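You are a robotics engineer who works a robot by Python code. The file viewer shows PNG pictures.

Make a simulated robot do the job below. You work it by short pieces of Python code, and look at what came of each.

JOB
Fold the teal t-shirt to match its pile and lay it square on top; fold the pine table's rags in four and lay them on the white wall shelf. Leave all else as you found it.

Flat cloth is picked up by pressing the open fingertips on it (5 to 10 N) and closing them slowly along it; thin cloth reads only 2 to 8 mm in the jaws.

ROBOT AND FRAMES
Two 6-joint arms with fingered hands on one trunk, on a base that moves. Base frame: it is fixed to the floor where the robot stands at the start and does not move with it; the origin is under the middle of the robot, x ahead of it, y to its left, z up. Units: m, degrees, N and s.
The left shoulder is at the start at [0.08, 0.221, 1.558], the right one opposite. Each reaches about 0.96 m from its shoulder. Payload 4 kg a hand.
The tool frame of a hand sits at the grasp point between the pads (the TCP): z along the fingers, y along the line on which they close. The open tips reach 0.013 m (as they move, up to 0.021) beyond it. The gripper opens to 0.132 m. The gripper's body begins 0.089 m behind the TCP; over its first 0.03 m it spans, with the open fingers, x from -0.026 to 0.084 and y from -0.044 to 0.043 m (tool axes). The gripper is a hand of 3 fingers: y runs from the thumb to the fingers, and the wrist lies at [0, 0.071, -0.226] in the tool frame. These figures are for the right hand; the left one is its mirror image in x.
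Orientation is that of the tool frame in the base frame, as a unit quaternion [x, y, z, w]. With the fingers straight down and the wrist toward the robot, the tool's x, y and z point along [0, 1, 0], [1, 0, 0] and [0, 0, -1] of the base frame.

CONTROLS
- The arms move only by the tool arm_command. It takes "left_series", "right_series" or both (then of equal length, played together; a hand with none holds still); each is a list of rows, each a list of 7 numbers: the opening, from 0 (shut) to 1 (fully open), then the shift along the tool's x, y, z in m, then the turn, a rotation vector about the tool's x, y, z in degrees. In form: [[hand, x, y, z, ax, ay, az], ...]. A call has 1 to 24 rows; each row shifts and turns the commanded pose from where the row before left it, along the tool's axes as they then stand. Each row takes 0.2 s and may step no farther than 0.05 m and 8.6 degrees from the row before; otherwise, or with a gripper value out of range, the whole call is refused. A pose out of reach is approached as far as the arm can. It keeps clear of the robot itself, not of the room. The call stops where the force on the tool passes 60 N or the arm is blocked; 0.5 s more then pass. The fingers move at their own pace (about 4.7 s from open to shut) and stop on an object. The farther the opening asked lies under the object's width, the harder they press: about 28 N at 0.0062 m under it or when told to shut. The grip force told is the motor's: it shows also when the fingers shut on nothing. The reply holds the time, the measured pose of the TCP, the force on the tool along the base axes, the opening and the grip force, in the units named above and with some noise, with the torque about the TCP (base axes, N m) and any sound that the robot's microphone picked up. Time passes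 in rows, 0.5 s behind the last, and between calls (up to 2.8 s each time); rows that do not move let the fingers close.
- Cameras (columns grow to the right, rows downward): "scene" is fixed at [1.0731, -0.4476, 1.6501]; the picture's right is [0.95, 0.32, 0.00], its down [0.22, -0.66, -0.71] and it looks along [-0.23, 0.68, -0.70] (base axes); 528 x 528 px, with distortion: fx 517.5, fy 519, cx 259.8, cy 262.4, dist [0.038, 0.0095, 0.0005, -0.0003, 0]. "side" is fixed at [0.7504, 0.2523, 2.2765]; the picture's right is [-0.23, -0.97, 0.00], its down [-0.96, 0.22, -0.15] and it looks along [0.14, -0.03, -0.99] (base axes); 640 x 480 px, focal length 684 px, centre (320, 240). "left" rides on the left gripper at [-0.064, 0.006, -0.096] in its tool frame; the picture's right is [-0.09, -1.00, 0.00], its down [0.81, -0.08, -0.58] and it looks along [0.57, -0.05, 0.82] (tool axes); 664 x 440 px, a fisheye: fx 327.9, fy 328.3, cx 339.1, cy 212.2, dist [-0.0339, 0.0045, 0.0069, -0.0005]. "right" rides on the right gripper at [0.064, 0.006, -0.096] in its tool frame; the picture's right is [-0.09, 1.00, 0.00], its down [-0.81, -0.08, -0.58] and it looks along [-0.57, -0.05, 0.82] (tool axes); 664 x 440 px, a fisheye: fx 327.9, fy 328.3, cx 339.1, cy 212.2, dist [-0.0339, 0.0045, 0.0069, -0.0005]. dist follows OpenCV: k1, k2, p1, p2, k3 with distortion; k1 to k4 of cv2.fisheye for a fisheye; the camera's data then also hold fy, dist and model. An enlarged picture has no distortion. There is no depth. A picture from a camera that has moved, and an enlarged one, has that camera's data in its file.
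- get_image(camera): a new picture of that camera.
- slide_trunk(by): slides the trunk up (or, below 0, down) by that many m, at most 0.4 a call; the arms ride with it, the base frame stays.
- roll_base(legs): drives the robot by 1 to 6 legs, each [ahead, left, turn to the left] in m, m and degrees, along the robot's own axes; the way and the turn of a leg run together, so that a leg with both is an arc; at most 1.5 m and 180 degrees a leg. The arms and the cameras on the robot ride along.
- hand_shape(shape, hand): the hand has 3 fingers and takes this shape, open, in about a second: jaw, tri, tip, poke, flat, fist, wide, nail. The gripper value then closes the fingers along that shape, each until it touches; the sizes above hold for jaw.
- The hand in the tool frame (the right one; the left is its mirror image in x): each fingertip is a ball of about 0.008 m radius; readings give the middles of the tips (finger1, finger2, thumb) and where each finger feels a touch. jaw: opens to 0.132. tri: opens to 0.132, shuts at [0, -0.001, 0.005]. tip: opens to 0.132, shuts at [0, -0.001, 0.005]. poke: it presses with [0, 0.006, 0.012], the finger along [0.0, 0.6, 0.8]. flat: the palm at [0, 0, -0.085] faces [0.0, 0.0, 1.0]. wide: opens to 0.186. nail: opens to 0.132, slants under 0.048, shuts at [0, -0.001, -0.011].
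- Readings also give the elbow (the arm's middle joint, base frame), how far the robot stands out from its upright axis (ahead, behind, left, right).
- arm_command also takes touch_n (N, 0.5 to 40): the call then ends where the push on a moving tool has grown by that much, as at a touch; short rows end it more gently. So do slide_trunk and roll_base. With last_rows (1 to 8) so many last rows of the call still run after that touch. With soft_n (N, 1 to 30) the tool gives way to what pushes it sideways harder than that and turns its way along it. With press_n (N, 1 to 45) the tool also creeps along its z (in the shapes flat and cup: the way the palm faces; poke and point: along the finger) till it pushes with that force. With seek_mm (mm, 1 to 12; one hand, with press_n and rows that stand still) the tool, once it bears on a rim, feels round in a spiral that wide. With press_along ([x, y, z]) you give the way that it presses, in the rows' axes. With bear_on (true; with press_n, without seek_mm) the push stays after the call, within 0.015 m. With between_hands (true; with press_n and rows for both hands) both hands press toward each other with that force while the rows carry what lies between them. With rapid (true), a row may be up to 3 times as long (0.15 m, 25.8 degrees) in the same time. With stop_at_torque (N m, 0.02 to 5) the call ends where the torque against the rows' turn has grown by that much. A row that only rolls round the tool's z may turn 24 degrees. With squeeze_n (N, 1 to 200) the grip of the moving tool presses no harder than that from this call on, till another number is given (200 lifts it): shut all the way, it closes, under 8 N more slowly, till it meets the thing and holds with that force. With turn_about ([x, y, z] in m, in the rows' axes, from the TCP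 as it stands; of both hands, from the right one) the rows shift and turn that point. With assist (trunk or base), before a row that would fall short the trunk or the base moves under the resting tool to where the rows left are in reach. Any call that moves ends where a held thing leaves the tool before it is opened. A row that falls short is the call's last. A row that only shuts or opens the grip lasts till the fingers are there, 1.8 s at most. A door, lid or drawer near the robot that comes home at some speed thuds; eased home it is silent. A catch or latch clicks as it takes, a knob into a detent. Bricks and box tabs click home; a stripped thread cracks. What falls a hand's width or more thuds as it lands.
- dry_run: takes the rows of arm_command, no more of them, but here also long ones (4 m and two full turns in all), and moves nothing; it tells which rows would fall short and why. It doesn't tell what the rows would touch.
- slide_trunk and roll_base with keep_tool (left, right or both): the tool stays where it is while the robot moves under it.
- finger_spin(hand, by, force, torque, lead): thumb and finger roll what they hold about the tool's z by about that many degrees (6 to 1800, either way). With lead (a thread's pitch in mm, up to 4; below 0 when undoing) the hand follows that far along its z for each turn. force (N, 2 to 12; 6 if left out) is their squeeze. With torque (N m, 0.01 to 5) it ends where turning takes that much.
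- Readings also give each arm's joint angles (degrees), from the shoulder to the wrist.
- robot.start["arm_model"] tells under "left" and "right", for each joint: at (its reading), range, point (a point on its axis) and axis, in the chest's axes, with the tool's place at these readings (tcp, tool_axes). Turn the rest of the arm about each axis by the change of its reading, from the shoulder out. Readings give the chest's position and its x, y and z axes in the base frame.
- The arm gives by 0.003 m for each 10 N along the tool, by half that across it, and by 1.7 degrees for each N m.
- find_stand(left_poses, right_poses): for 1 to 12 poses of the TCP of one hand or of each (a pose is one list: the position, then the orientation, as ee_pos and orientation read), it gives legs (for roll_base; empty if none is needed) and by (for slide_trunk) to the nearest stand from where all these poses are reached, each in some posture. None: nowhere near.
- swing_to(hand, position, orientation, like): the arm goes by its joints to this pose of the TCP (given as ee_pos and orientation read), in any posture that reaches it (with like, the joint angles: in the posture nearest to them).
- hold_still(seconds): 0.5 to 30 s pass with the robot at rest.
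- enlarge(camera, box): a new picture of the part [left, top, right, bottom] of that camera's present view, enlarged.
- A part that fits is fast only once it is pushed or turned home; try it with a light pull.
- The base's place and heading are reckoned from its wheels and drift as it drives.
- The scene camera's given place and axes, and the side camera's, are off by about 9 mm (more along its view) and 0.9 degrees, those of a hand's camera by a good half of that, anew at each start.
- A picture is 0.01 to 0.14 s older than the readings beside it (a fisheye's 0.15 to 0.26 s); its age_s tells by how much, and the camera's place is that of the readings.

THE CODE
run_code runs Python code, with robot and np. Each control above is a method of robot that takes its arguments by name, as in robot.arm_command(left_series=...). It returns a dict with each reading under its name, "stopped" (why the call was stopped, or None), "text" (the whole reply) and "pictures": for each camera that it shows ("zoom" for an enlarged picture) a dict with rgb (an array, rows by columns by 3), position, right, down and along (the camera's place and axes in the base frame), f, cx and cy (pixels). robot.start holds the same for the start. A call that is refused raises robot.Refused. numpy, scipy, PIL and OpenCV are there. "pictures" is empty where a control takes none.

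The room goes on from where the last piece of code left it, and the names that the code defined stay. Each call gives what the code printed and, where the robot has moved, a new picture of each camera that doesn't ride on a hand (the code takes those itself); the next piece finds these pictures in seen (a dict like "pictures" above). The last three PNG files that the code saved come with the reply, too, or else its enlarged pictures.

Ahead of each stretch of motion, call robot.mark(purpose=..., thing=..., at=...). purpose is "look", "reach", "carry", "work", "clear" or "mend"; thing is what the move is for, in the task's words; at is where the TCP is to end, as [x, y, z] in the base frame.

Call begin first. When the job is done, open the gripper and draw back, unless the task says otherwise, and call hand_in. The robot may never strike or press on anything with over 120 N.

Request:
begin()

```text
The code runs in /workdir/runs/start0.
time_s: 0.0
left_ee_pos: [0.5415, 0.1834, 0.8785]
left_orientation: [0.707, 0.707, -0.001, -0.001]
left_contact_force: [0.0, 0.0, 0.0]
left_ft_torque: [0.0, 0.0, 0.0]
left_opening: 0.1319
left_finger_force: 0.1
left_shape: jaw
left_fingertips: [[-0.0119, 0.0747, 0.0056], [0.0117, 0.0737, 0.0052], [0.0002, -0.0755, 0.0039]]
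left_joint angles: [-4.0, 29.6, 0.0, 41.8, 2.8, -111.2, 4.1]
left_elbow: [0.298, 0.205, 1.251]
right_ee_pos: [0.5239, -0.2164, 0.8786]
right_orientation: [0.707, 0.707, 0.0, 0.0]
right_contact_force: [0.0, 0.0, 0.0]
right_ft_torque: [0.0, 0.0, 0.0]
right_opening: 0.1319
right_finger_force: 0.0
right_shape: jaw
right_fingertips: [[0.0114, 0.0745, 0.0045], [-0.0115, 0.0739, 0.005], [-0.0003, -0.075, 0.0047]]
right_joint angles: [-0.5, 24.8, 0.0, 49.8, 0.4, -114.5, 0.5]
right_elbow: [0.272, -0.219, 1.234]
trunk travel left (down, up): [-0.811, 0.029]
robot x, y, heading: [0.0003, -0.0003, -0.0]
stands out: [0.67, 0.29, 0.3, 0.29]
chest position: [0.0048, -0.0001, 1.5579]
chest axes: [[1.0, 0.0, -0.0031], [0.0, 1.0, 0.0001], [0.0031, -0.0001, 1.0]]
at 0 s; pictures: scene, side
```

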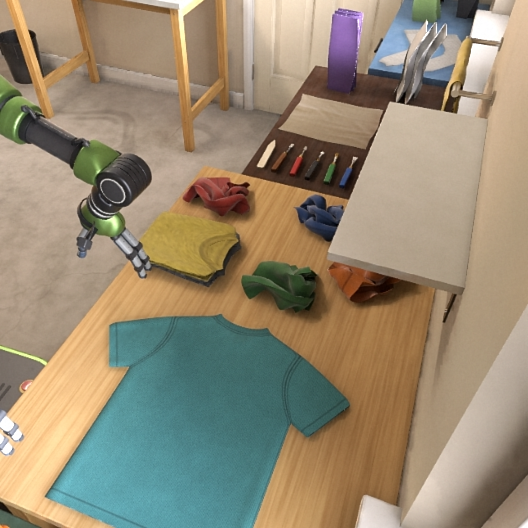

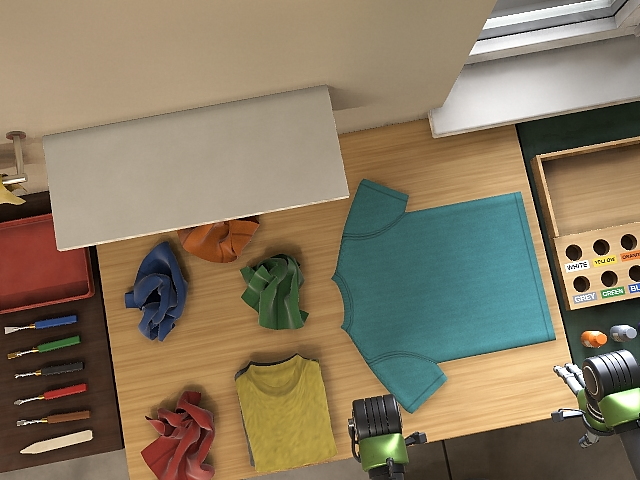

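```python
import numpy as np, cv2, json
from PIL import Image
print(robot.start.keys())
for k,v in robot.start['pictures'].items():
    print(k,{a:(b if a!='rgb' else b.shape) for a,b in v.items()})
print(robot.start['arm_model'])
r=robot.enlarge(camera='side',box=[200,320,360,480]); print(r['text'])
Image.fromarray(r['pictures']['zoom']['rgb']).save('a.png')
r=robot.enlarge(camera='scene',box=[120,170,280,330]); print({a:(b if a!='rgb' else b.shape) for a,b in r['pictures']['zoom'].items()})
Image.fromarray(r['pictures']['zoom']['rgb']).save('b.png')
r=robot.enlarge(camera='side',box=[100,180,340,360])
Image.fromarray(r['pictures']['zoom']['rgb']).save('c.png')
```

```text
dict_keys(['stopped', 'text', 'time_s', 'left_ee_pos', 'left_orientation', 'left_contact_force', 'left_ft_torque', 'left_opening', 'left_finger_force', 'left_shape', 'left_fingertips', 'left_joint angles', 'left_elbow', 'right_ee_pos', 'right_orientation', 'right_contact_force', 'right_ft_torque', 'right_opening', 'right_finger_force', 'right_shape', 'right_fingertips', 'right_joint angles', 'right_elbow', 'trunk travel left (down, up)', 'robot x, y, heading', 'stands out', 'chest position', 'chest axes', 'pictures', 'arm_model'])
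scene {'position': array([ 1.0731, -0.4476,  1.6501]), 'right': array([0.9479, 0.3185, 0.    ]), 'down': array([ 0.2233, -0.6645, -0.7132]), 'along': array([-0.2272,  0.676 , -0.701 ]), 'f': 517.5, 'cx': 259.8, 'cy': 262.4, 'fy': 519.0, 'dist': array([ 0.038 ,  0.0095,  0.0005, -0.0003,  0.    ]), 'model': 'radial', 'age_s': 0.085, 'rgb': (528, 528, 3)}
right {'position': array([ 0.5302, -0.1531,  0.9744]), 'right': array([ 9.956e-01, -9.340e-02,  8.000e-04]), 'down': array([-0.0768, -0.814 ,  0.5757]), 'along': array([-0.0532, -0.5733, -0.8177]), 'f': 327.9, 'cx': 339.1, 'cy': 212.2, 'fy': 328.3, 'dist': array([-0.0339,  0.0045,  0.0069, -0.0005]), 'model': 'fisheye', 'age_s': 0.219, 'rgb': (440, 664, 3)}
left {'position': array([0.5482, 0.1193, 0.9759]), 'right': array([-9.958e-01, -9.170e-02,  2.000e-04]), 'down': array([-0.0749,  0.8149,  0.5747]), 'along': array([-0.0529,  0.5723, -0.8184]), 'f': 327.9, 'cx': 339.1, 'cy': 212.2, 'fy': 328.3, 'dist': array([-0.0339,  0.0045,  0.0069, -0.0005]), 'model': 'fisheye', 'age_s': 0.221, 'rgb': (440, 664, 3)}
side {'position': array([0.7504, 0.2523, 2.2765]), 'right': array([-0.2251, -0.9743,  0.    ]), 'down': array([-0.9639,  0.2227, -0.1462]), 'along': array([ 0.1424, -0.0329, -0.9893]), 'f': 684.5, 'cx': 320.0, 'cy': 240.0, 'age_s': 0.069, 'rgb': (480, 640, 3)}
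{'left': {'at': [-4.05, 29.63, 0.0, 41.79, 2.75, -111.25, 4.11], 'range': [[-107.0, 107.0], [-66.0, 124.0], [0.0, 0.0], [2.0, 147.0], [-164.0, 164.0], [-115.0, 115.0], [-172.0, 172.0]], 'point': [[0.0749, 0.221, 0.104], [0.0752, 0.221, 0.0004], [0.131, 0.217, -0.0973], [0.294, 0.2055, -0.3062], [0.3857, 0.199, -0.3767], [0.6058, 0.1835, -0.4501], [0.5611, 0.1835, -0.5039]], 'axis': [[-0.0031, 0.0001, 1.0], [-0.0706, -0.9975, -0.0001], [0.0, 0.0, 0.0], [-0.0706, -0.9975, -0.0001], [-0.9465, 0.067, 0.3156], [-0.0554, -0.9974, 0.0455], [0.6393, -0.0005, 0.769]], 'slides': [False, False, False, False, False, False, False], 'tcp': [0.5361, 0.1836, -0.676], 'tool_axes': [[0.0003, 1.0, 0.0003], [1.0, -0.0003, 0.0046], [0.0046, 0.0003, -1.0]]}, 'right': {'at': [-0.51, 24.81, 0.0, 49.78, 0.35, -114.46, 0.53], 'range': [[-107.0, 107.0], [-66.0, 124.0], [0.0, 0.0], [2.0, 147.0], [-164.0, 164.0], [-115.0, 115.0], [-172.0, 172.0]], 'point': [[0.0749, -0.2207, 0.104], [0.0752, -0.2207, 0.0004], [0.1227, -0.2203, -0.1016], [0.268, -0.219, -0.3235], [0.3636, -0.2182, -0.3889], [0.588, -0.2162, -0.45], [0.5433, -0.2162, -0.5038]], 'axis': [[0.0031, -0.0001, -1.0], [0.0088, -1.0, 0.0001], [0.0, 0.0, 0.0], [0.0088, -1.0, 0.0001], [0.9648, 0.0085, -0.2628], [0.0072, -1.0, -0.0058], [-0.6387, -0.0002, -0.7695]], 'slides': [False, False, False, False, False, False, False], 'tcp': [0.5185, -0.2163, -0.676], 'tool_axes': [[-0.0001, 1.0, -0.0001], [1.0, 0.0001, 0.0054], [0.0054, -0.0001, -1.0]]}}
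3.00 times; it has an f, cx and cy of its own
{'position': array([ 1.0731, -0.4476,  1.6501]), 'right': array([0.9479, 0.3185, 0.    ]), 'down': array([ 0.2233, -0.6645, -0.7132]), 'along': array([-0.2272,  0.676 , -0.701 ]), 'f': 1712.2, 'cx': 461.1, 'cy': 304.7, 'age_s': 0.085, 'rgb': (528, 528, 3)}
at 0 s; pictures: a.png, b.png, c.png
```

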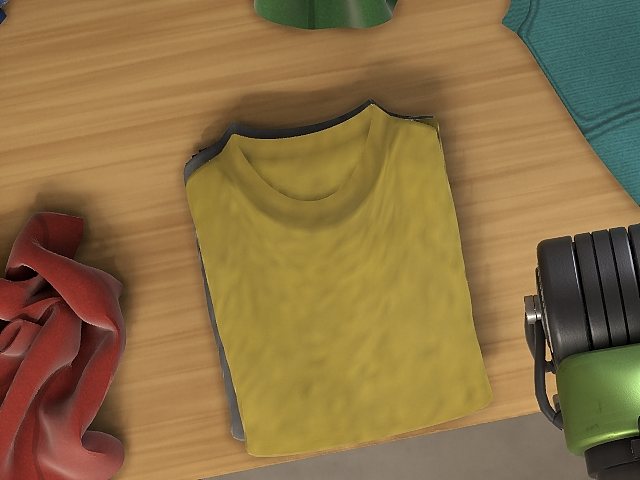

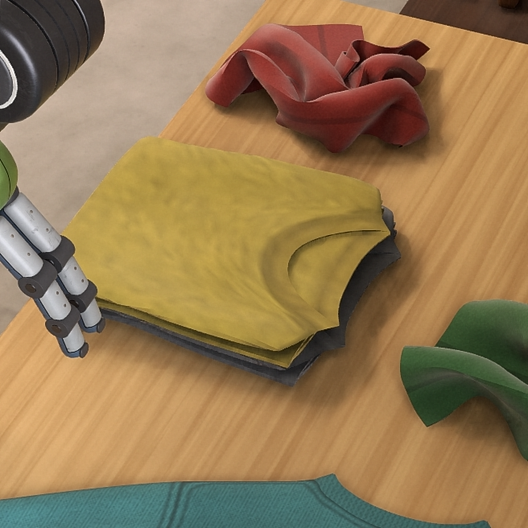

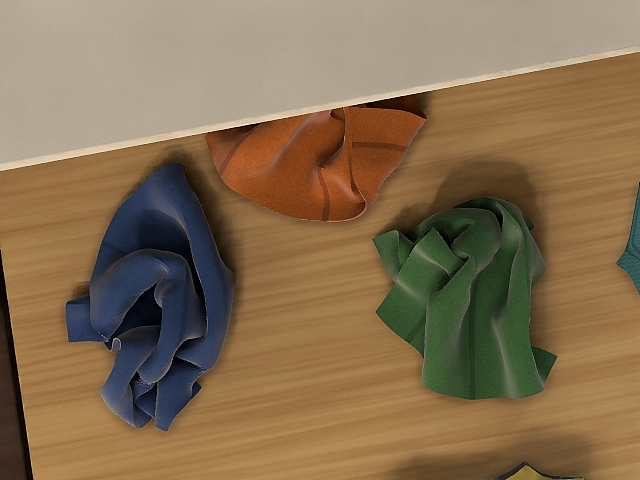

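```python
P0=robot.start['pictures']
Image.fromarray(np.vstack([P0['left']['rgb'],P0['right']['rgb']])).save('a.png')
r=robot.enlarge(camera='side',box=[310,160,590,430]); 
Image.fromarray(r['pictures']['zoom']['rgb']).save('b.png')
r=robot.enlarge(camera='scene',box=[30,260,370,528])
Image.fromarray(r['pictures']['zoom']['rgb']).save('c.png')
```

```text
at 0 s; pictures: a.png, b.png, c.png
```

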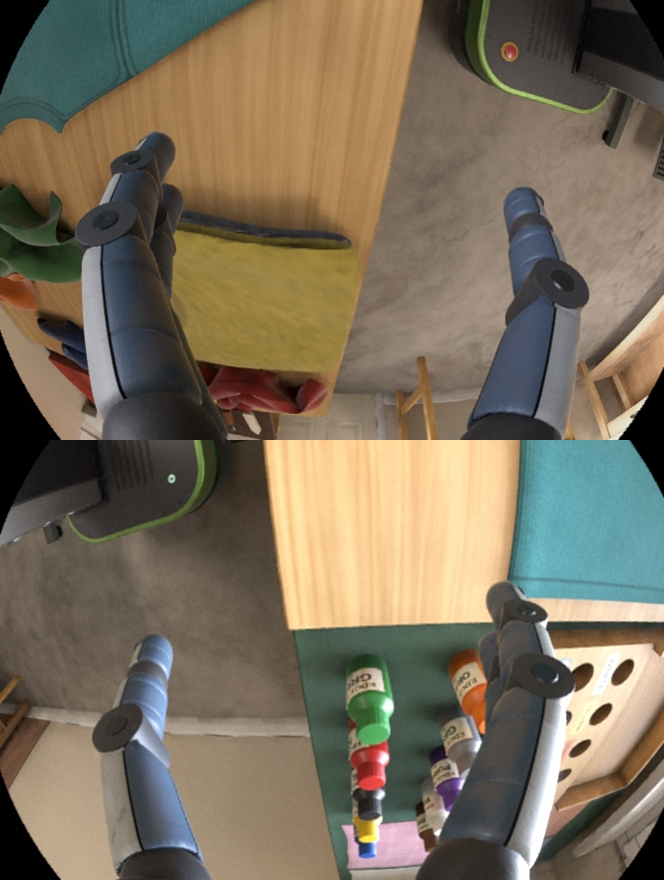

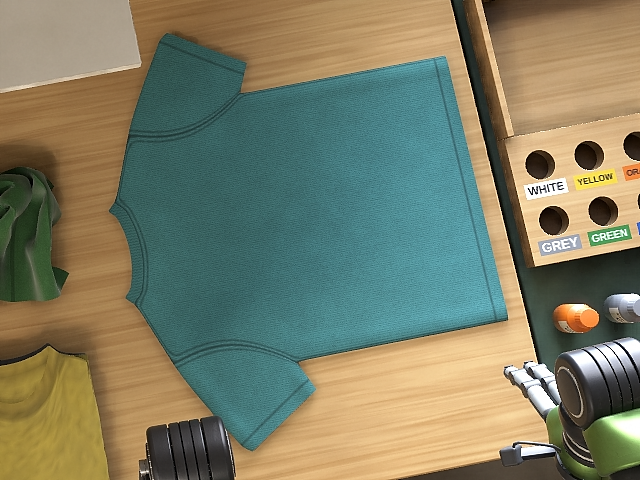

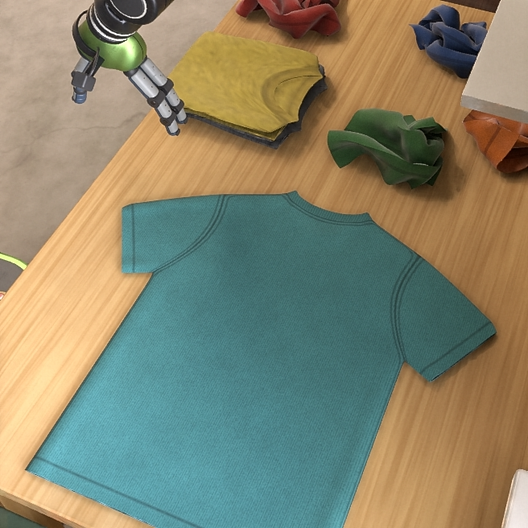

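```python
def ray(c,u,v):
    fy=c.get('fy',c['f'])
    m=c.get('model')
    K=np.array([[c['f'],0,c['cx']],[0,fy,c['cy']],[0,0,1.]])
    p=np.array([[[u,v]]],float)
    if m=='fisheye':
        x,y=(u-c['cx'])/c['f'],(v-c['cy'])/fy
        td=np.hypot(x,y); k=c['dist']; t=td
        for _ in range(20):
            f=t*(1+k[0]*t**2+k[1]*t**4+k[2]*t**6+k[3]*t**8)-td
            t-=f/(1+3*k[0]*t**2+5*k[1]*t**4+7*k[2]*t**6+9*k[3]*t**8)
        s=np.sin(t)/max(td,1e-9); d=np.array([x*s,y*s,np.cos(t)])
    elif m=='radial':
        x,y=cv2.undistortPoints(p,K,np.array(c['dist']))[0,0]; d=np.array([x,y,1])
    else:
        d=np.array([(u-c['cx'])/c['f'],(v-c['cy'])/fy,1])
    w=d[0]*np.array(c['right'])+d[1]*np.array(c['down'])+d[2]*np.array(c['along'])
    return np.array(c['position']),w/np.linalg.norm(w)
def proj(c,P):
    P=np.atleast_2d(np.array(P,float)); d=P-np.array(c['position'])
    X=d@np.array(c['right']);Y=d@np.array(c['down']);Z=d@np.array(c['along'])
    fy=c.get('fy',c['f']); m=c.get('model')
    if m=='fisheye':
        r=np.hypot(X,Y); t=np.arctan2(r,Z); k=c['dist']
        td=t*(1+k[0]*t**2+k[1]*t**4+k[2]*t**6+k[3]*t**8); x=X/np.maximum(r,1e-9)*td; y=Y/np.maximum(r,1e-9)*td
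    else:
        x=X/Z;y=Y/Z
        if m=='radial':
            k1,k2,p1,p2,k3=c['dist']; r2=x*x+y*y; g=1+k1*r2+k2*r2**2+k3*r2**3
            x,y=x*g+2*p1*x*y+p2*(r2+2*x*x), y*g+p1*(r2+2*y*y)+2*p2*x*y
    return np.stack([c['f']*x+c['cx'],fy*y+c['cy']],1)
def onz(c,u,v,z):
    o,d=ray(c,u,v); return o+d*(z-o[2])/d[2]
def tri(*obs):
    A=np.zeros((3,3));b=np.zeros(3);R=[]
    for c,u,v in obs:
        o,d=ray(c,u,v); M=np.eye(3)-np.outer(d,d); A+=M;b+=M@o;R.append((o,M))
    p=np.linalg.solve(A,b); return p,[round(float(np.linalg.norm(M@(p-o))),4) for o,M in R]
np.set_printoptions(precision=4,suppress=True,linewidth=160)
S=P0['side'];C=P0['scene']
pairs={'hem near':((555,340),(47,496)),'slv near bot':((447,379),(110,367)),'slv near top':((412,413),(109,324)),'pit near':((438,363),(130,366)),
'neck near':((341,328),(221,314)),'neck far':((331,278),(267,329)),'slv far top':((362,179),(349,404)),'slv far bot':((409,196),(306,437)),'pit far':((405,213),(291,423)),
'shelf corner front right':((349,195),(329,254)),'shelf back right':((328,85),(466,287)),'shelf front left':((57,249),(389,102)),'shelf back left':((42,136),(487,118)),
'pile neck r':((297,353),(223,269)),'pile neck l':((251,361),(239,240)),'pile bot l':((255,472),(164,212))}
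for k,(a,b) in pairs.items(): print(k,*tri((S,*a),(C,*b)))
```

```text
hem near [ 0.6413 -0.2366  0.7964] [0.0022, 0.0022]
slv near bot [0.6127 0.008  0.7974] [0.0004, 0.0004]
slv near top [0.5609 0.0974 0.8034] [0.0009, 0.0009]
pit near [0.6501 0.0193 0.8022] [0.0009, 0.0009]
neck near [0.7673 0.202  0.7947] [0.0001, 0.0001]
neck far [0.8749 0.1975 0.7927] [0.0026, 0.0026]
slv far top [1.0728 0.0804 0.7936] [0.0035, 0.0035]
slv far bot [ 1.0128 -0.0104  0.7989] [0.0017, 0.0017]
pit far [0.9794 0.0073 0.7963] [0.0005, 0.0005]
shelf corner front right [0.9883 0.1448 1.09  ] [0.0002, 0.0002]
shelf back right [1.193  0.1352 1.0947] [0.0001, 0.0001]
shelf front left [1.0057 0.6625 1.0936] [0.0027, 0.0027]
shelf back left [1.212  0.6537 1.0944] [0.003, 0.003]
pile neck r [0.7354 0.3039 0.8236] [0.0021, 0.0021]
pile neck l [0.7398 0.4001 0.8303] [0.0033, 0.0033]
pile bot l [0.5221 0.4402 0.8275] [0.0012, 0.0012]
at 0 s; pictures: none, as the robot has not moved
```

```python
ZT=0.795
def ortho(c,xr,yr,z=ZT,res=0.001,grid=0.05,rgb=None):
    # image: up=+x, left=+y
    xs=np.arange(xr[1],xr[0],-res); ys=np.arange(yr[1],yr[0],-res)
    Y,X=np.meshgrid(ys,xs)
    uv=proj(c,np.stack([X.ravel(),Y.ravel(),np.full(X.size,z)],1)).astype(np.float32)
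    im=cv2.remap(np.ascontiguousarray(c['rgb'] if rgb is None else rgb),uv[:,0].reshape(X.shape),uv[:,1].reshape(X.shape),cv2.INTER_CUBIC)
    if grid:
        ov=im.copy()
        for x in np.arange(np.ceil(xr[0]/grid)*grid,xr[1]+1e-6,grid):
            r=int(round((xr[1]-x)/res)); cv2.line(ov,(0,r),(im.shape[1],r),(255,255,255),1)
        for y in np.arange(np.ceil(yr[0]/grid)*grid,yr[1]+1e-6,grid):
            q=int(round((yr[1]-y)/res)); cv2.line(ov,(q,0),(q,im.shape[0]),(255,255,255),1)
        im=cv2.addWeighted(im,0.75,ov,0.25,0)
        for x in np.arange(np.ceil(xr[0]/grid)*grid,xr[1]+1e-6,grid):
            r=int(round((xr[1]-x)/res)); cv2.putText(im,'%.2f'%x,(2,r-2),0,0.38,(255,255,255),1,cv2.LINE_AA)
        for y in np.arange(np.ceil(yr[0]/grid)*grid,yr[1]+1e-6,grid):
            q=int(round((yr[1]-y)/res)); cv2.putText(im,'%.2f'%y,(q+2,12),0,0.38,(255,255,255),1,cv2.LINE_AA)
    return im
def save(im,n): Image.fromarray(im).save(n)
def zoom_on(cam,xr,yr,z=ZT):
    c=P0[cam]; uv=proj(c,[[x,y,z] for x in xr for y in yr]); h,w=c['rgb'].shape[:2]
    b=[max(0,int(uv[:,0].min())),max(0,int(uv[:,1].min())),min(w,int(uv[:,0].max())+1),min(h,int(uv[:,1].max())+1)]
    return robot.enlarge(camera=cam,box=b)['pictures']['zoom']
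save(ortho(S,(0.4,1.3),(-0.4,0.85),res=0.0012),'a.png')
save(ortho(C,(0.4,1.3),(-0.4,0.85),res=0.0012),'b.png')
z=zoom_on('side',(0.47,0.8),(0.2,0.5),0.83)
save(ortho(z,(0.47,0.8),(0.2,0.5),0.828,res=0.0005),'c.png')
```

```text
at 0 s; pictures: a.png, b.png, c.png
```

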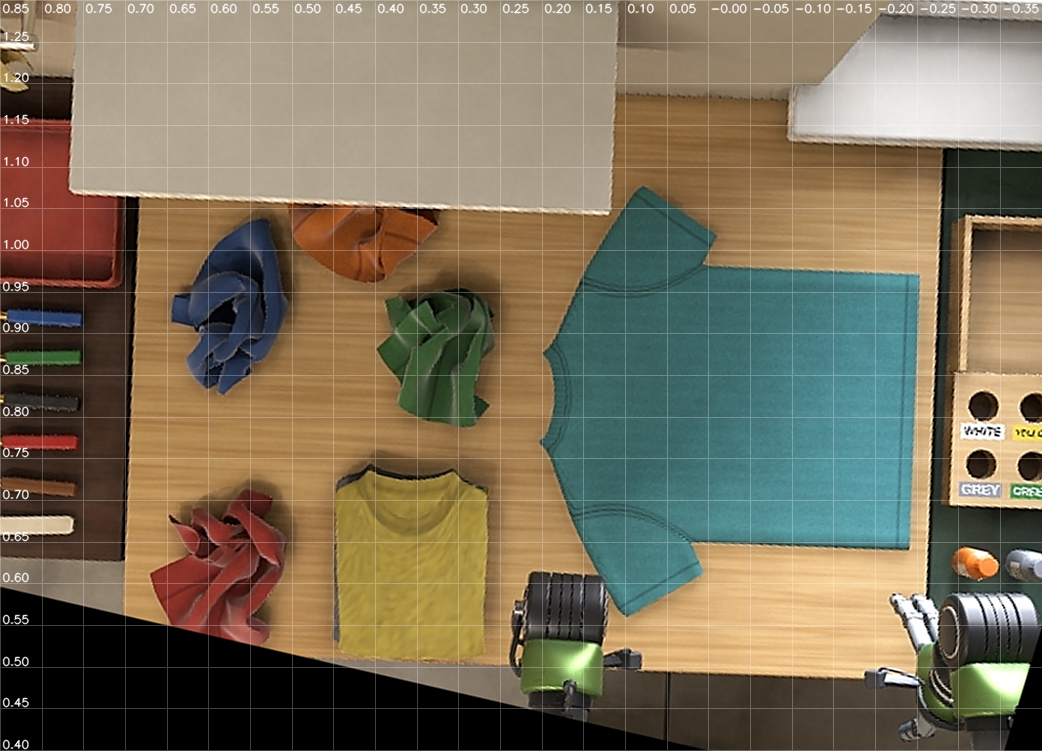

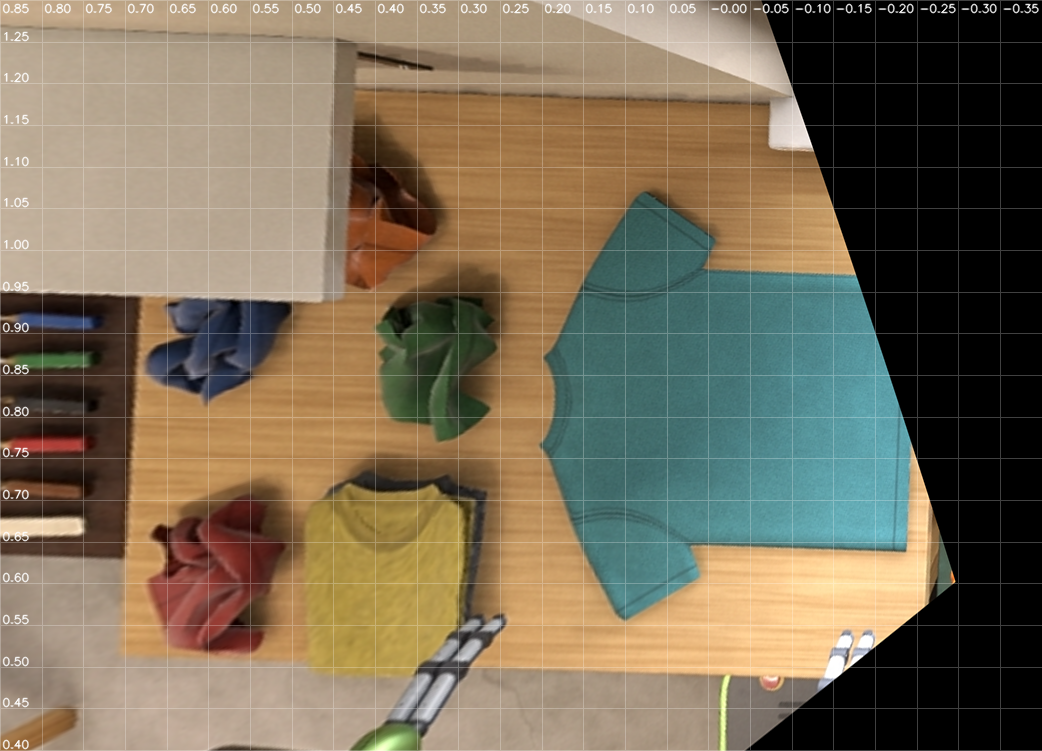

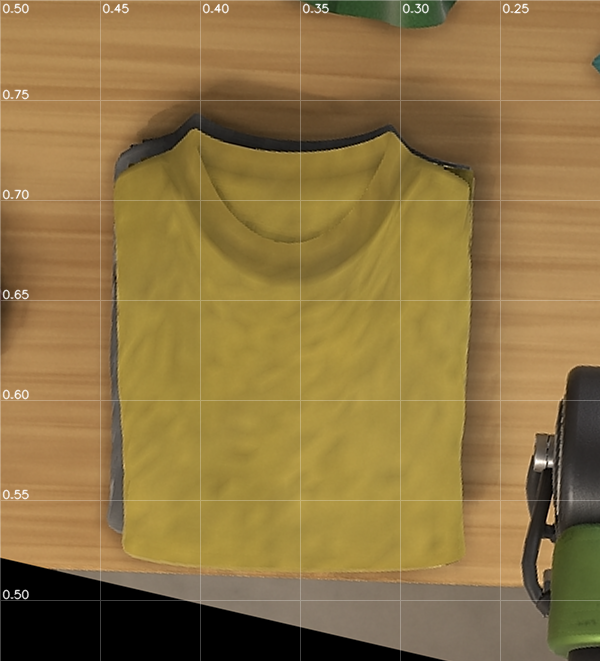

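```python
from scipy.spatial.transform import Rotation as Rot, Slerp
from scipy.optimize import least_squares
AM=robot.start['arm_model']
JI=[0,1,3,4,5,6]
def rotm(a,t):
    a=np.array(a,float);a/=np.linalg.norm(a);K=np.array([[0,-a[2],a[1]],[a[2],0,-a[0]],[-a[1],a[0],0]])
    return np.eye(3)+np.sin(t)*K+(1-np.cos(t))*K@K
def fk(h,q,full=False):
    m=AM[h];R=np.eye(3);t=np.zeros(3);pts=[];axs=[]
    for j,qq in zip(JI,q):
        p=np.array(m['point'][j]);pts.append(R@p+t);axs.append(R@np.array(m['axis'][j]))
        Rj=rotm(m['axis'][j],np.radians(qq-m['at'][j]))
        t=t+R@(p-Rj@p);R=R@Rj
    P=R@np.array(m['tcp'])+t;T=R@np.array(m['tool_axes']).T
    return (P,T,np.array(pts),np.array(axs)) if full else (P,T)
for h in ['left','right']:
    q=[AM[h]['at'][j] for j in JI];print(fk(h,q)); print(fk(h,[0,0,0,0,0,0],True))
r=robot.enlarge(camera='left',box=[380,0,664,200]);save(r['pictures']['zoom']['rgb'],'a.png');zl=r['pictures']['zoom']
r=robot.enlarge(camera='right',box=[0,0,300,220]);save(r['pictures']['zoom']['rgb'],'b.png');zr=r['pictures']['zoom']
r=robot.enlarge(camera='left',box=[0,150,380,440]);save(r['pictures']['zoom']['rgb'],'c.png')
L=P0['left'];Rr=P0['right']
print(onz(L,490,90,0.25),onz(Rr,205,520-440,0.25))
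```

```text
(array([ 0.5361,  0.1836, -0.676 ]), array([[ 0.0003,  1.    ,  0.0046],
       [ 1.    , -0.0003,  0.0003],
       [ 0.0003,  0.0046, -1.    ]]))
(array([ 0.169 ,  0.2209, -0.9347]), array([[-0.0001,  0.764 ,  0.6453],
       [ 1.    ,  0.0002, -0.0001],
       [-0.0001,  0.6453, -0.764 ]]), array([[ 0.0749,  0.221 ,  0.104 ],
       [ 0.0752,  0.221 ,  0.0004],
       [ 0.1143,  0.2209, -0.3746],
       [ 0.0767,  0.2209, -0.4842],
       [ 0.0775,  0.2209, -0.7167],
       [ 0.0777,  0.2209, -0.7866]]), array([[-0.0031,  0.0001,  1.    ],
       [ 0.    , -1.    ,  0.0001],
       [ 0.    , -1.    ,  0.0001],
       [-0.0032,  0.0002,  1.    ],
       [ 0.0001, -1.    ,  0.0001],
       [-0.0032,  0.0001,  1.    ]]))
(array([ 0.5185, -0.2163, -0.676 ]), array([[-0.0001,  1.    ,  0.0054],
       [ 1.    ,  0.0001, -0.0001],
       [-0.0001,  0.0054, -1.    ]]))
(array([ 0.1689, -0.2208, -0.9346]), array([[ 0.0001,  0.764 ,  0.6452],
       [ 1.    , -0.    , -0.0001],
       [-0.0001,  0.6452, -0.764 ]]), array([[ 0.0749, -0.2207,  0.104 ],
       [ 0.0752, -0.2207,  0.0004],
       [ 0.1143, -0.2207, -0.3745],
       [ 0.0767, -0.2207, -0.4841],
       [ 0.0774, -0.2207, -0.7166],
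       [ 0.0776, -0.2207, -0.7866]]), array([[ 0.0031, -0.0001, -1.    ],
       [-0.0001, -1.    ,  0.0001],
       [-0.0001, -1.    ,  0.0001],
       [ 0.003 , -0.    , -1.    ],
       [-0.0001, -1.    ,  0.0001],
       [ 0.0031, -0.0001, -1.    ]]))
[0.174 0.238 0.25 ] [ 0.2072 -0.2571  0.25  ]
at 0 s; pictures: a.png, b.png, c.png
```

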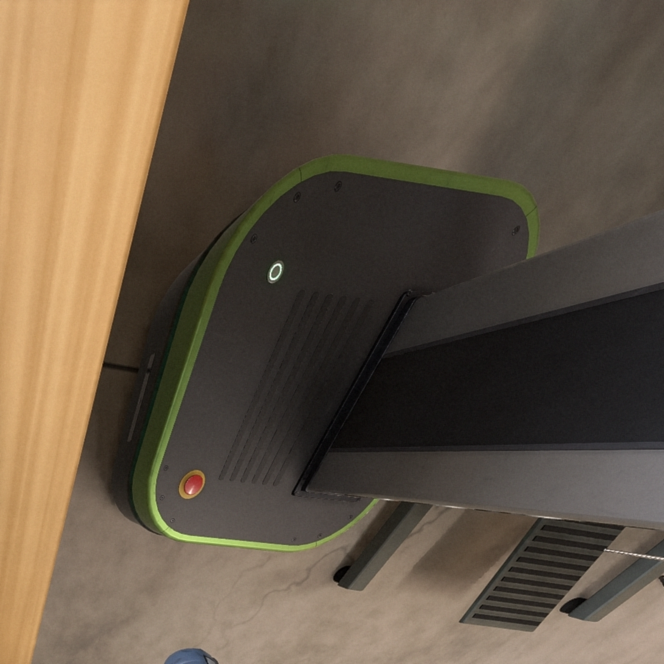

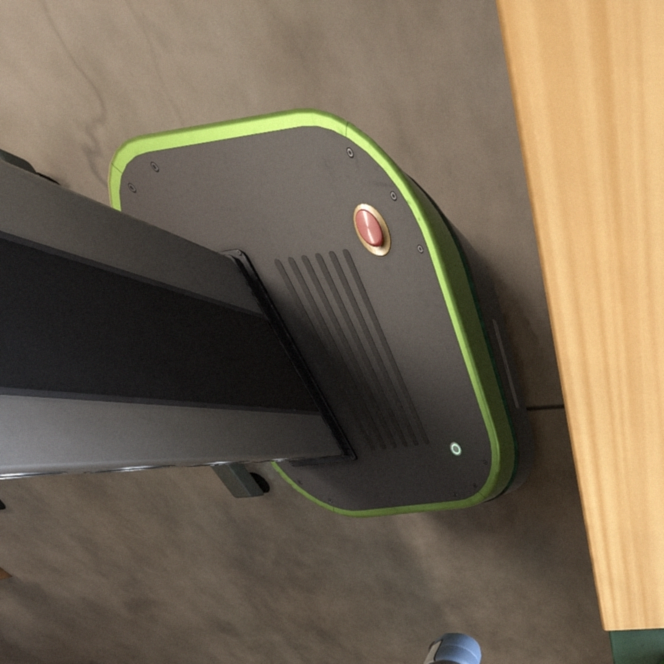

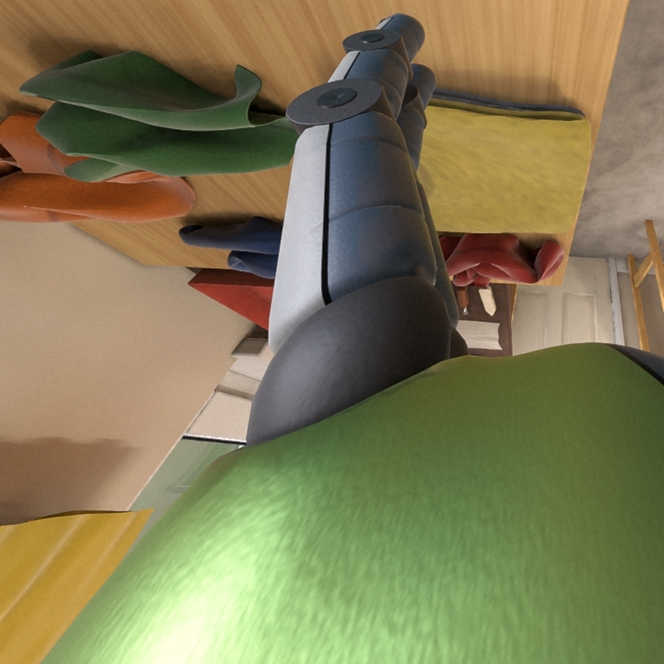

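```python
LIM=np.array([[-107,107],[-66,124],[2,147],[-164,164],[-115,115],[-172,172]],float)
def ori(yaw,tilt=0,tdir=0):
    # yaw: heading of tool y (thumb->fingers); tilt: fingertips lean toward heading tdir
    y=np.array([np.cos(np.radians(yaw)),np.sin(np.radians(yaw)),0]);z=np.array([0,0,-1.]);R=np.stack([np.cross(y,z),y,z],1)
    d=np.array([np.cos(np.radians(tdir)),np.sin(np.radians(tdir)),0])
    return rotm(np.cross(z,d),np.radians(tilt))@R
def quat(R): return Rot.from_matrix(R).as_quat().tolist()
def chest_of(bx,by,hd,cz): return (np.array([bx+0.0048*np.cos(np.radians(hd)),by+0.0048*np.sin(np.radians(hd)),cz]),rotm([0,0,1],np.radians(hd)))
def ik(h,P,R,chest,q0,it=60):
    cp,cR=chest;P=cR.T@(np.array(P)-cp);R=cR.T@R;q=np.array(q0,float)
    for _ in range(it):
        p,T,pts,ax=fk(h,q,True)
        e=np.r_[P-p,0.3*Rot.from_matrix(R@T.T).as_rotvec()]
        if np.linalg.norm(e)<2e-4:break
        J=np.r_[np.cross(ax,p-pts).T,0.3*ax.T]
        dq=np.degrees(J.T@np.linalg.solve(J@J.T+1e-4*np.eye(6),e));dq*=min(1,20/np.abs(dq).max())
        q=np.clip(q+dq,LIM[:,0],LIM[:,1])
    return q,np.linalg.norm(e)
def ikall(h,P,R,chest):
    out=[]
    for s in [(0,-60,0),(90,-60,90),(-90,-60,-90),(0,-30,150),(0,-30,-150),(120,60,0),(-120,60,0),(0,40,150),(0,40,-150),(60,-60,-90),(-60,-60,90)]:
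        q,e=ik(h,P,R,chest,[0,35,50,*s],40)
        if e<1e-3 and not any(np.abs(q-o).max()<5 for o in out): out.append(q)
    return out
for x in [0.95,1.05,1.15,1.25]:
    try:
        r=robot.find_stand(left_poses=[[x,0.07,0.8]+quat(ori(0))]);print(x,r['text'])
    except Exception as e: print(e)
r=robot.enlarge(camera='scene',box=[0,440,90,528]);save(r['pictures']['zoom']['rgb'],'a.png')
r=robot.enlarge(camera='scene',box=[0,300,130,430]);save(r['pictures']['zoom']['rgb'],'b.png')
r=robot.enlarge(camera='side',box=[400,330,640,480]);save(r['pictures']['zoom']['rgb'],'c.png')
```

```text
0.95 legs: [[0.525, 0.15, 0.0]]
by: -0.1
1.05 legs: None
by: None
1.15 legs: None
by: None
1.25 legs: None
by: None
at 0 s; pictures: scene, side, a.png, b.png, c.png
```

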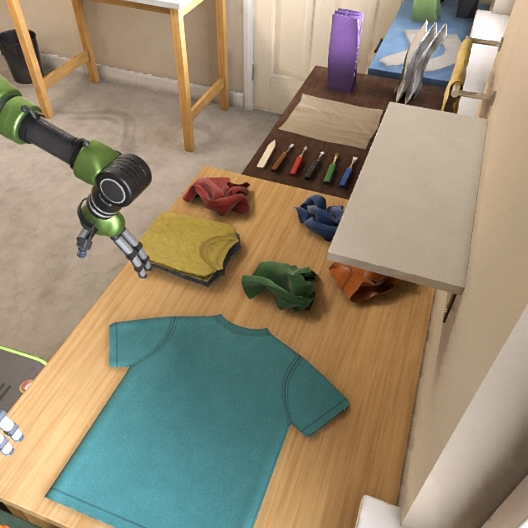

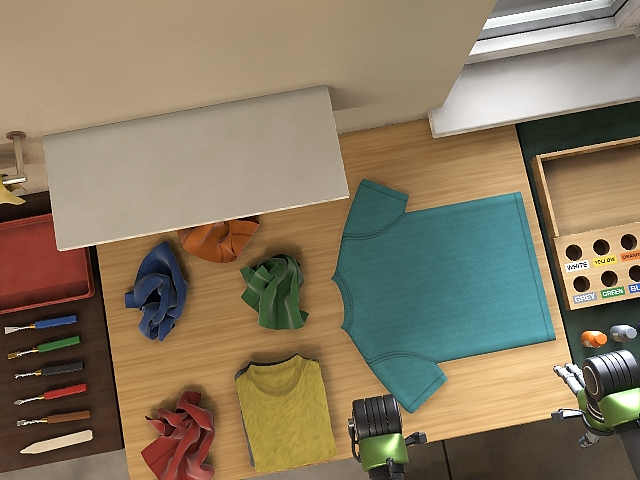

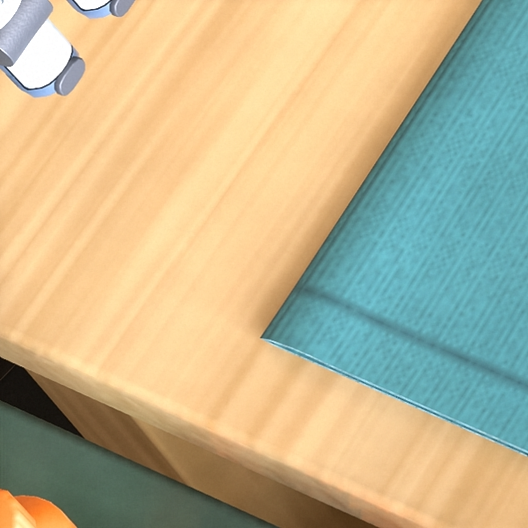

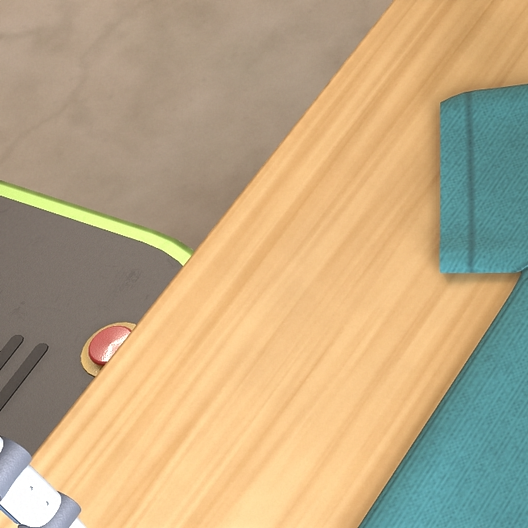

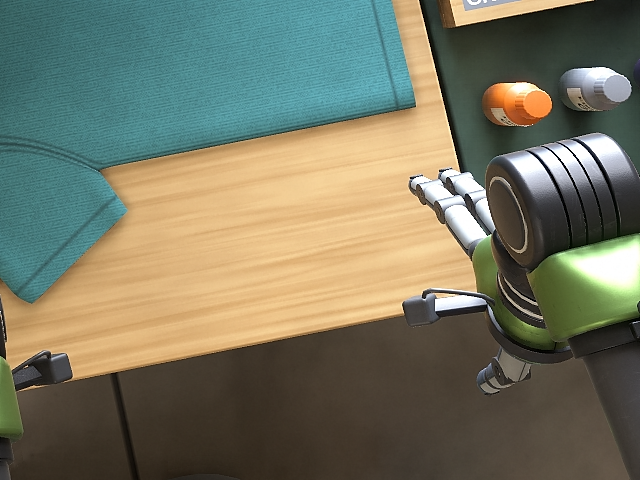

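```python
print('estop',tri((zl,191,484),(zr,370,228)))
print('ring',tri((zl,275,271),(zr,455,449)))
print('col left front',tri((zl,296,493),(zr,240,251)))
print('col right front',tri((zl,410,292),(zr,356,458)))
zb=tri((zl,275,271),(zr,455,449))[0][2]
for p in [(135,490),(155,390),(210,260),(320,158),(260,550),(160,540)]: print(onz(zl,*p,zb))
z=robot.enlarge(camera='scene',box=[0,440,90,528])['pictures']['zoom']
for p in [(25,375),(80,435),(135,422),(190,485)]:
    o,d=ray(z,*p)
    print([ (o+d*(yy-o[1])/d[1]) for yy in (-0.235,-0.215)])
save(np.hstack([cv2.resize(P0['left']['rgb'][:220,400:],None,fx=2,fy=2),cv2.resize(P0['right']['rgb'][:220,:264],None,fx=2,fy=2)]),'a.png')
```

```text
estop (array([0.1517, 0.13  , 0.2649]), [0.0013, 0.0013])
ring (array([ 0.151 , -0.136 ,  0.2643]), [0.002, 0.002])
col left front (array([-0.0494,  0.1254,  0.2735]), [0.0015, 0.0015])
col right front (array([-0.049 , -0.1319,  0.2723]), [0.0024, 0.0024])
[0.2571 0.1496 0.2643]
[0.2758 0.005  0.2643]
[ 0.2522 -0.1368  0.2643]
[ 0.1529 -0.2292  0.2643]
[-0.0514  0.2335  0.2643]
[0.1715 0.2337 0.2643]
[array([ 0.5012, -0.235 ,  0.6485]), array([ 0.4474, -0.215 ,  0.5543])]
[array([ 0.5029, -0.235 ,  0.6   ]), array([ 0.4493, -0.215 ,  0.5012])]
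[array([ 0.5405, -0.235 ,  0.6436]), array([ 0.4904, -0.215 ,  0.5489])]
[array([ 0.5422, -0.235 ,  0.5913]), array([ 0.4923, -0.215 ,  0.4917])]
at 0 s; pictures: a.png
```

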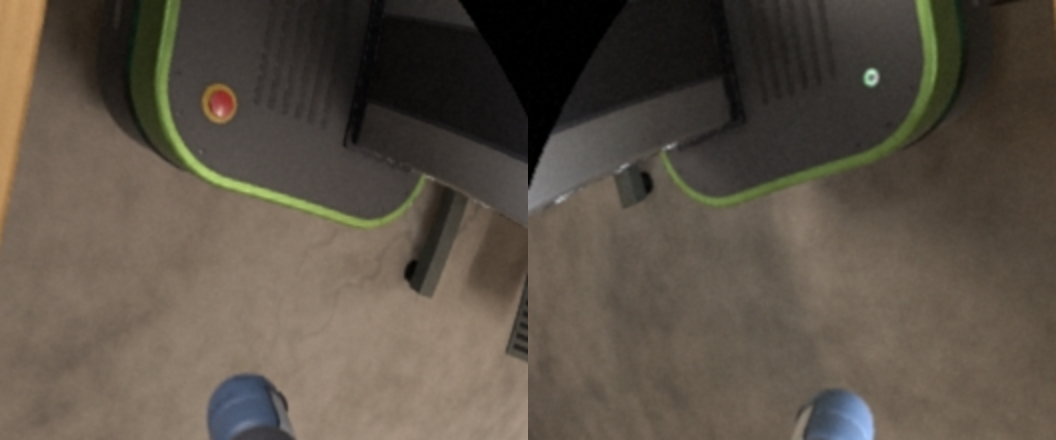

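```python
def show(h,P,R,ch):
    s=ikall(h,P,R,ch); print(h,np.round(P,3),[np.round(q).astype(int).tolist() for q in s])
for st in [(0.28,0.09,-15,1.38),(0.30,0.10,-18,1.40)]:
    ch=chest_of(*st);print(st)
    show('left',[0.585,0.075,0.805],ori(170),ch)
    show('left',[0.87,0.07,0.82],ori(175,35,180),ch)
    show('left',[1.03,0.06,0.805],ori(195),ch)
    show('left',[0.77,0.07,0.82],ori(195,40,0),ch)
    show('right',[0.66,-0.22,0.805],ori(195),ch)
    show('right',[0.79,-0.225,0.82],ori(195,35,180),ch)
    show('right',[0.95,-0.23,0.805],ori(195),ch)
    show('right',[0.82,-0.23,0.82],ori(195,40,0),ch)
z=zoom_on('side',(0.52,0.85),(-0.28,0.25))
save(ortho(z,(0.52,0.85),(-0.28,0.25),0.798,res=0.0006),'a.png')
z=zoom_on('side',(0.8,1.12),(-0.28,0.25))
save(ortho(z,(0.8,1.12),(-0.28,0.25),0.798,res=0.0006),'b.png')
save(ortho(P0['left'],(0.45,0.95),(-0.05,0.5),0.795,res=0.0007),'c.png')
```

```text
(0.28, 0.09, -15, 1.38)
left [0.585 0.075 0.805] [[-48, -25, 122, -32, -73, -124], [-48, -25, 122, 148, 73, 56]]
left [0.87 0.07 0.82] [[-6, 30, 60, 1, -85, -163]]
left [1.03  0.06  0.805] [[-9, 38, 44, -30, -54, -130], [-9, 38, 44, 150, 54, 50]]
left [0.77 0.07 0.82] [[-41, -15, 101, -80, -65, -81], [-41, -15, 101, 100, 65, 99]]
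right [ 0.66  -0.22   0.805] [[3, -12, 112, 22, -67, 144], [3, -12, 112, -158, 67, -35]]
right [ 0.79  -0.225  0.82 ] [[-5, 32, 58, 10, -88, 158]]
right [ 0.95  -0.23   0.805] [[-5, 36, 48, 21, -49, 146], [-5, 36, 48, -159, 49, -34]]
right [ 0.82 -0.23  0.82] [[3, -6, 93, 72, -29, 94], [3, -6, 93, -108, 29, -85]]
(0.3, 0.1, -18, 1.4)
left [0.585 0.075 0.805] [[-53, -27, 120, -35, -74, -116], [-53, -27, 120, 145, 74, 64]]
left [0.87 0.07 0.82] [[-5, 26, 65, 1, -85, -161]]
left [1.03  0.06  0.805] [[-7, 33, 51, -30, -55, -128], [-7, 33, 51, 150, 55, 52]]
left [0.77 0.07 0.82] [[-43, -16, 99, -81, -70, -76], [-43, -16, 99, 99, 70, 104]]
right [ 0.66  -0.22   0.805] [[2, -12, 109, 24, -65, 141], [2, -12, 109, -156, 65, -39]]
right [ 0.79  -0.225  0.82 ] [[-7, 31, 56, 10, -85, 156]]
right [ 0.95  -0.23   0.805] [[-7, 36, 45, 23, -47, 143], [-7, 36, 45, -157, 47, -37]]
right [ 0.82 -0.23  0.82] [[2, -6, 90, 79, -30, 87], [2, -6, 90, -101, 30, -93]]
at 0 s; pictures: a.png, b.png, c.png
```

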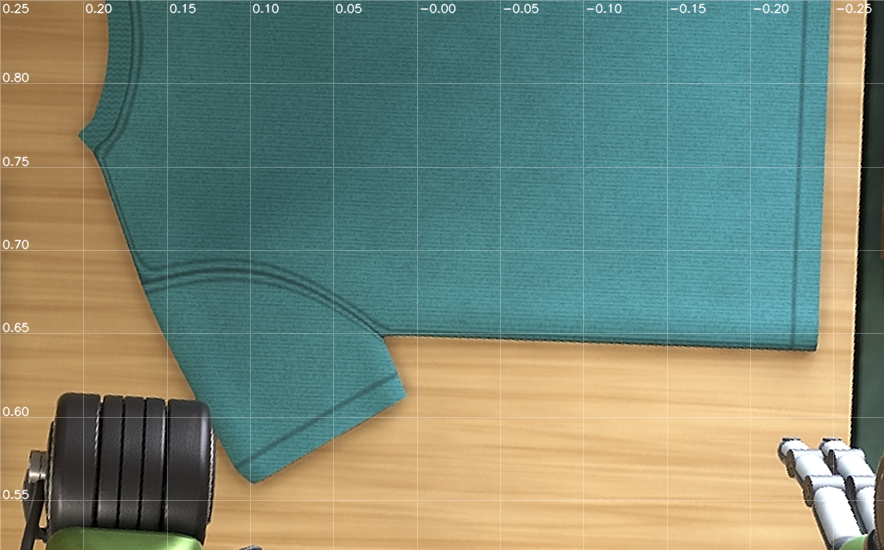

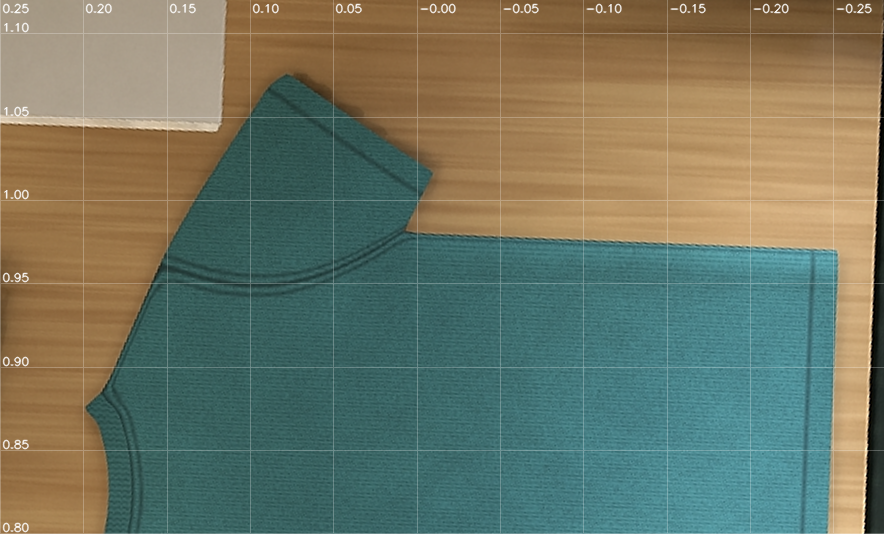

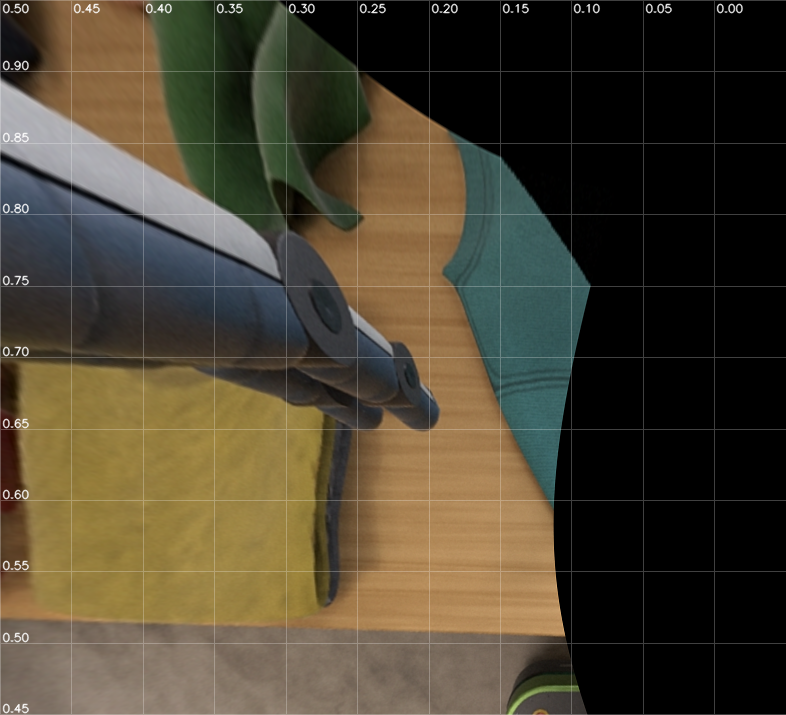

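```python
ST=robot.start
def pose(h,s=None):
    s=s or ST
    return np.array(s[h+'_ee_pos'],float),Rot.from_quat(s[h+'_orientation']).as_matrix()
def tips(h,s=None):
    s=s or ST
    p,R=pose(h,s);return p+np.array(s[h+'_fingertips'])@R.T
def mark_pts(c,pts,col=(255,0,0),im=None):
    im=np.ascontiguousarray(c['rgb']).copy() if im is None else im
    for u,v in proj(c,pts):
        if abs(u)<5000 and abs(v)<5000: cv2.drawMarker(im,(int(round(u)),int(round(v))),col,cv2.MARKER_CROSS,11,1)
    return im
def zoom_pt(cam,P,half=45):
    c=P0[cam];u,v=proj(c,P)[0];h,w=c['rgb'].shape[:2]
    u=np.clip(u,half,w-half);v=np.clip(v,half,h-half)
    return robot.enlarge(camera=cam,box=[int(u-half),int(v-half),int(u+half),int(v+half)])['pictures']['zoom']
allt=np.r_[tips('left'),tips('right')]
z1=zoom_pt('side',tips('right').mean(0),50);z2=zoom_pt('scene',tips('left').mean(0),50);z3=zoom_pt('scene',tips('right')[0],45)
save(mark_pts(z1,allt),'a.png');save(np.hstack([mark_pts(z2,allt),mark_pts(z3,allt)]),'b.png')
print(proj(z1,allt),proj(z2,allt),proj(z3,allt))
save(np.vstack([mark_pts(P0['left'],allt),mark_pts(P0['right'],allt)]),'c.png')
```

```text
[[-619.1825  292.4492]
 [-673.4978  307.9393]
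 [-560.9076  664.4476]
 [ 261.6295  128.5861]
 [ 314.0372  117.5099]
 [ 387.8456  479.532 ]] [[ 363.808   318.688 ]
 [ 389.3547  276.1182]
 [  43.1309  208.0839]
 [-283.209  1175.9763]
 [-333.6207 1246.9069]
 [-718.1779 1063.0297]] [[ 844.4994 -698.4418]
 [ 873.1629 -746.2054]
 [ 484.6974 -822.5403]
 [ 118.5416  263.442 ]
 [  61.9793  343.0266]
 [-369.4966  136.7151]]
at 0 s; pictures: a.png, b.png, c.png
```

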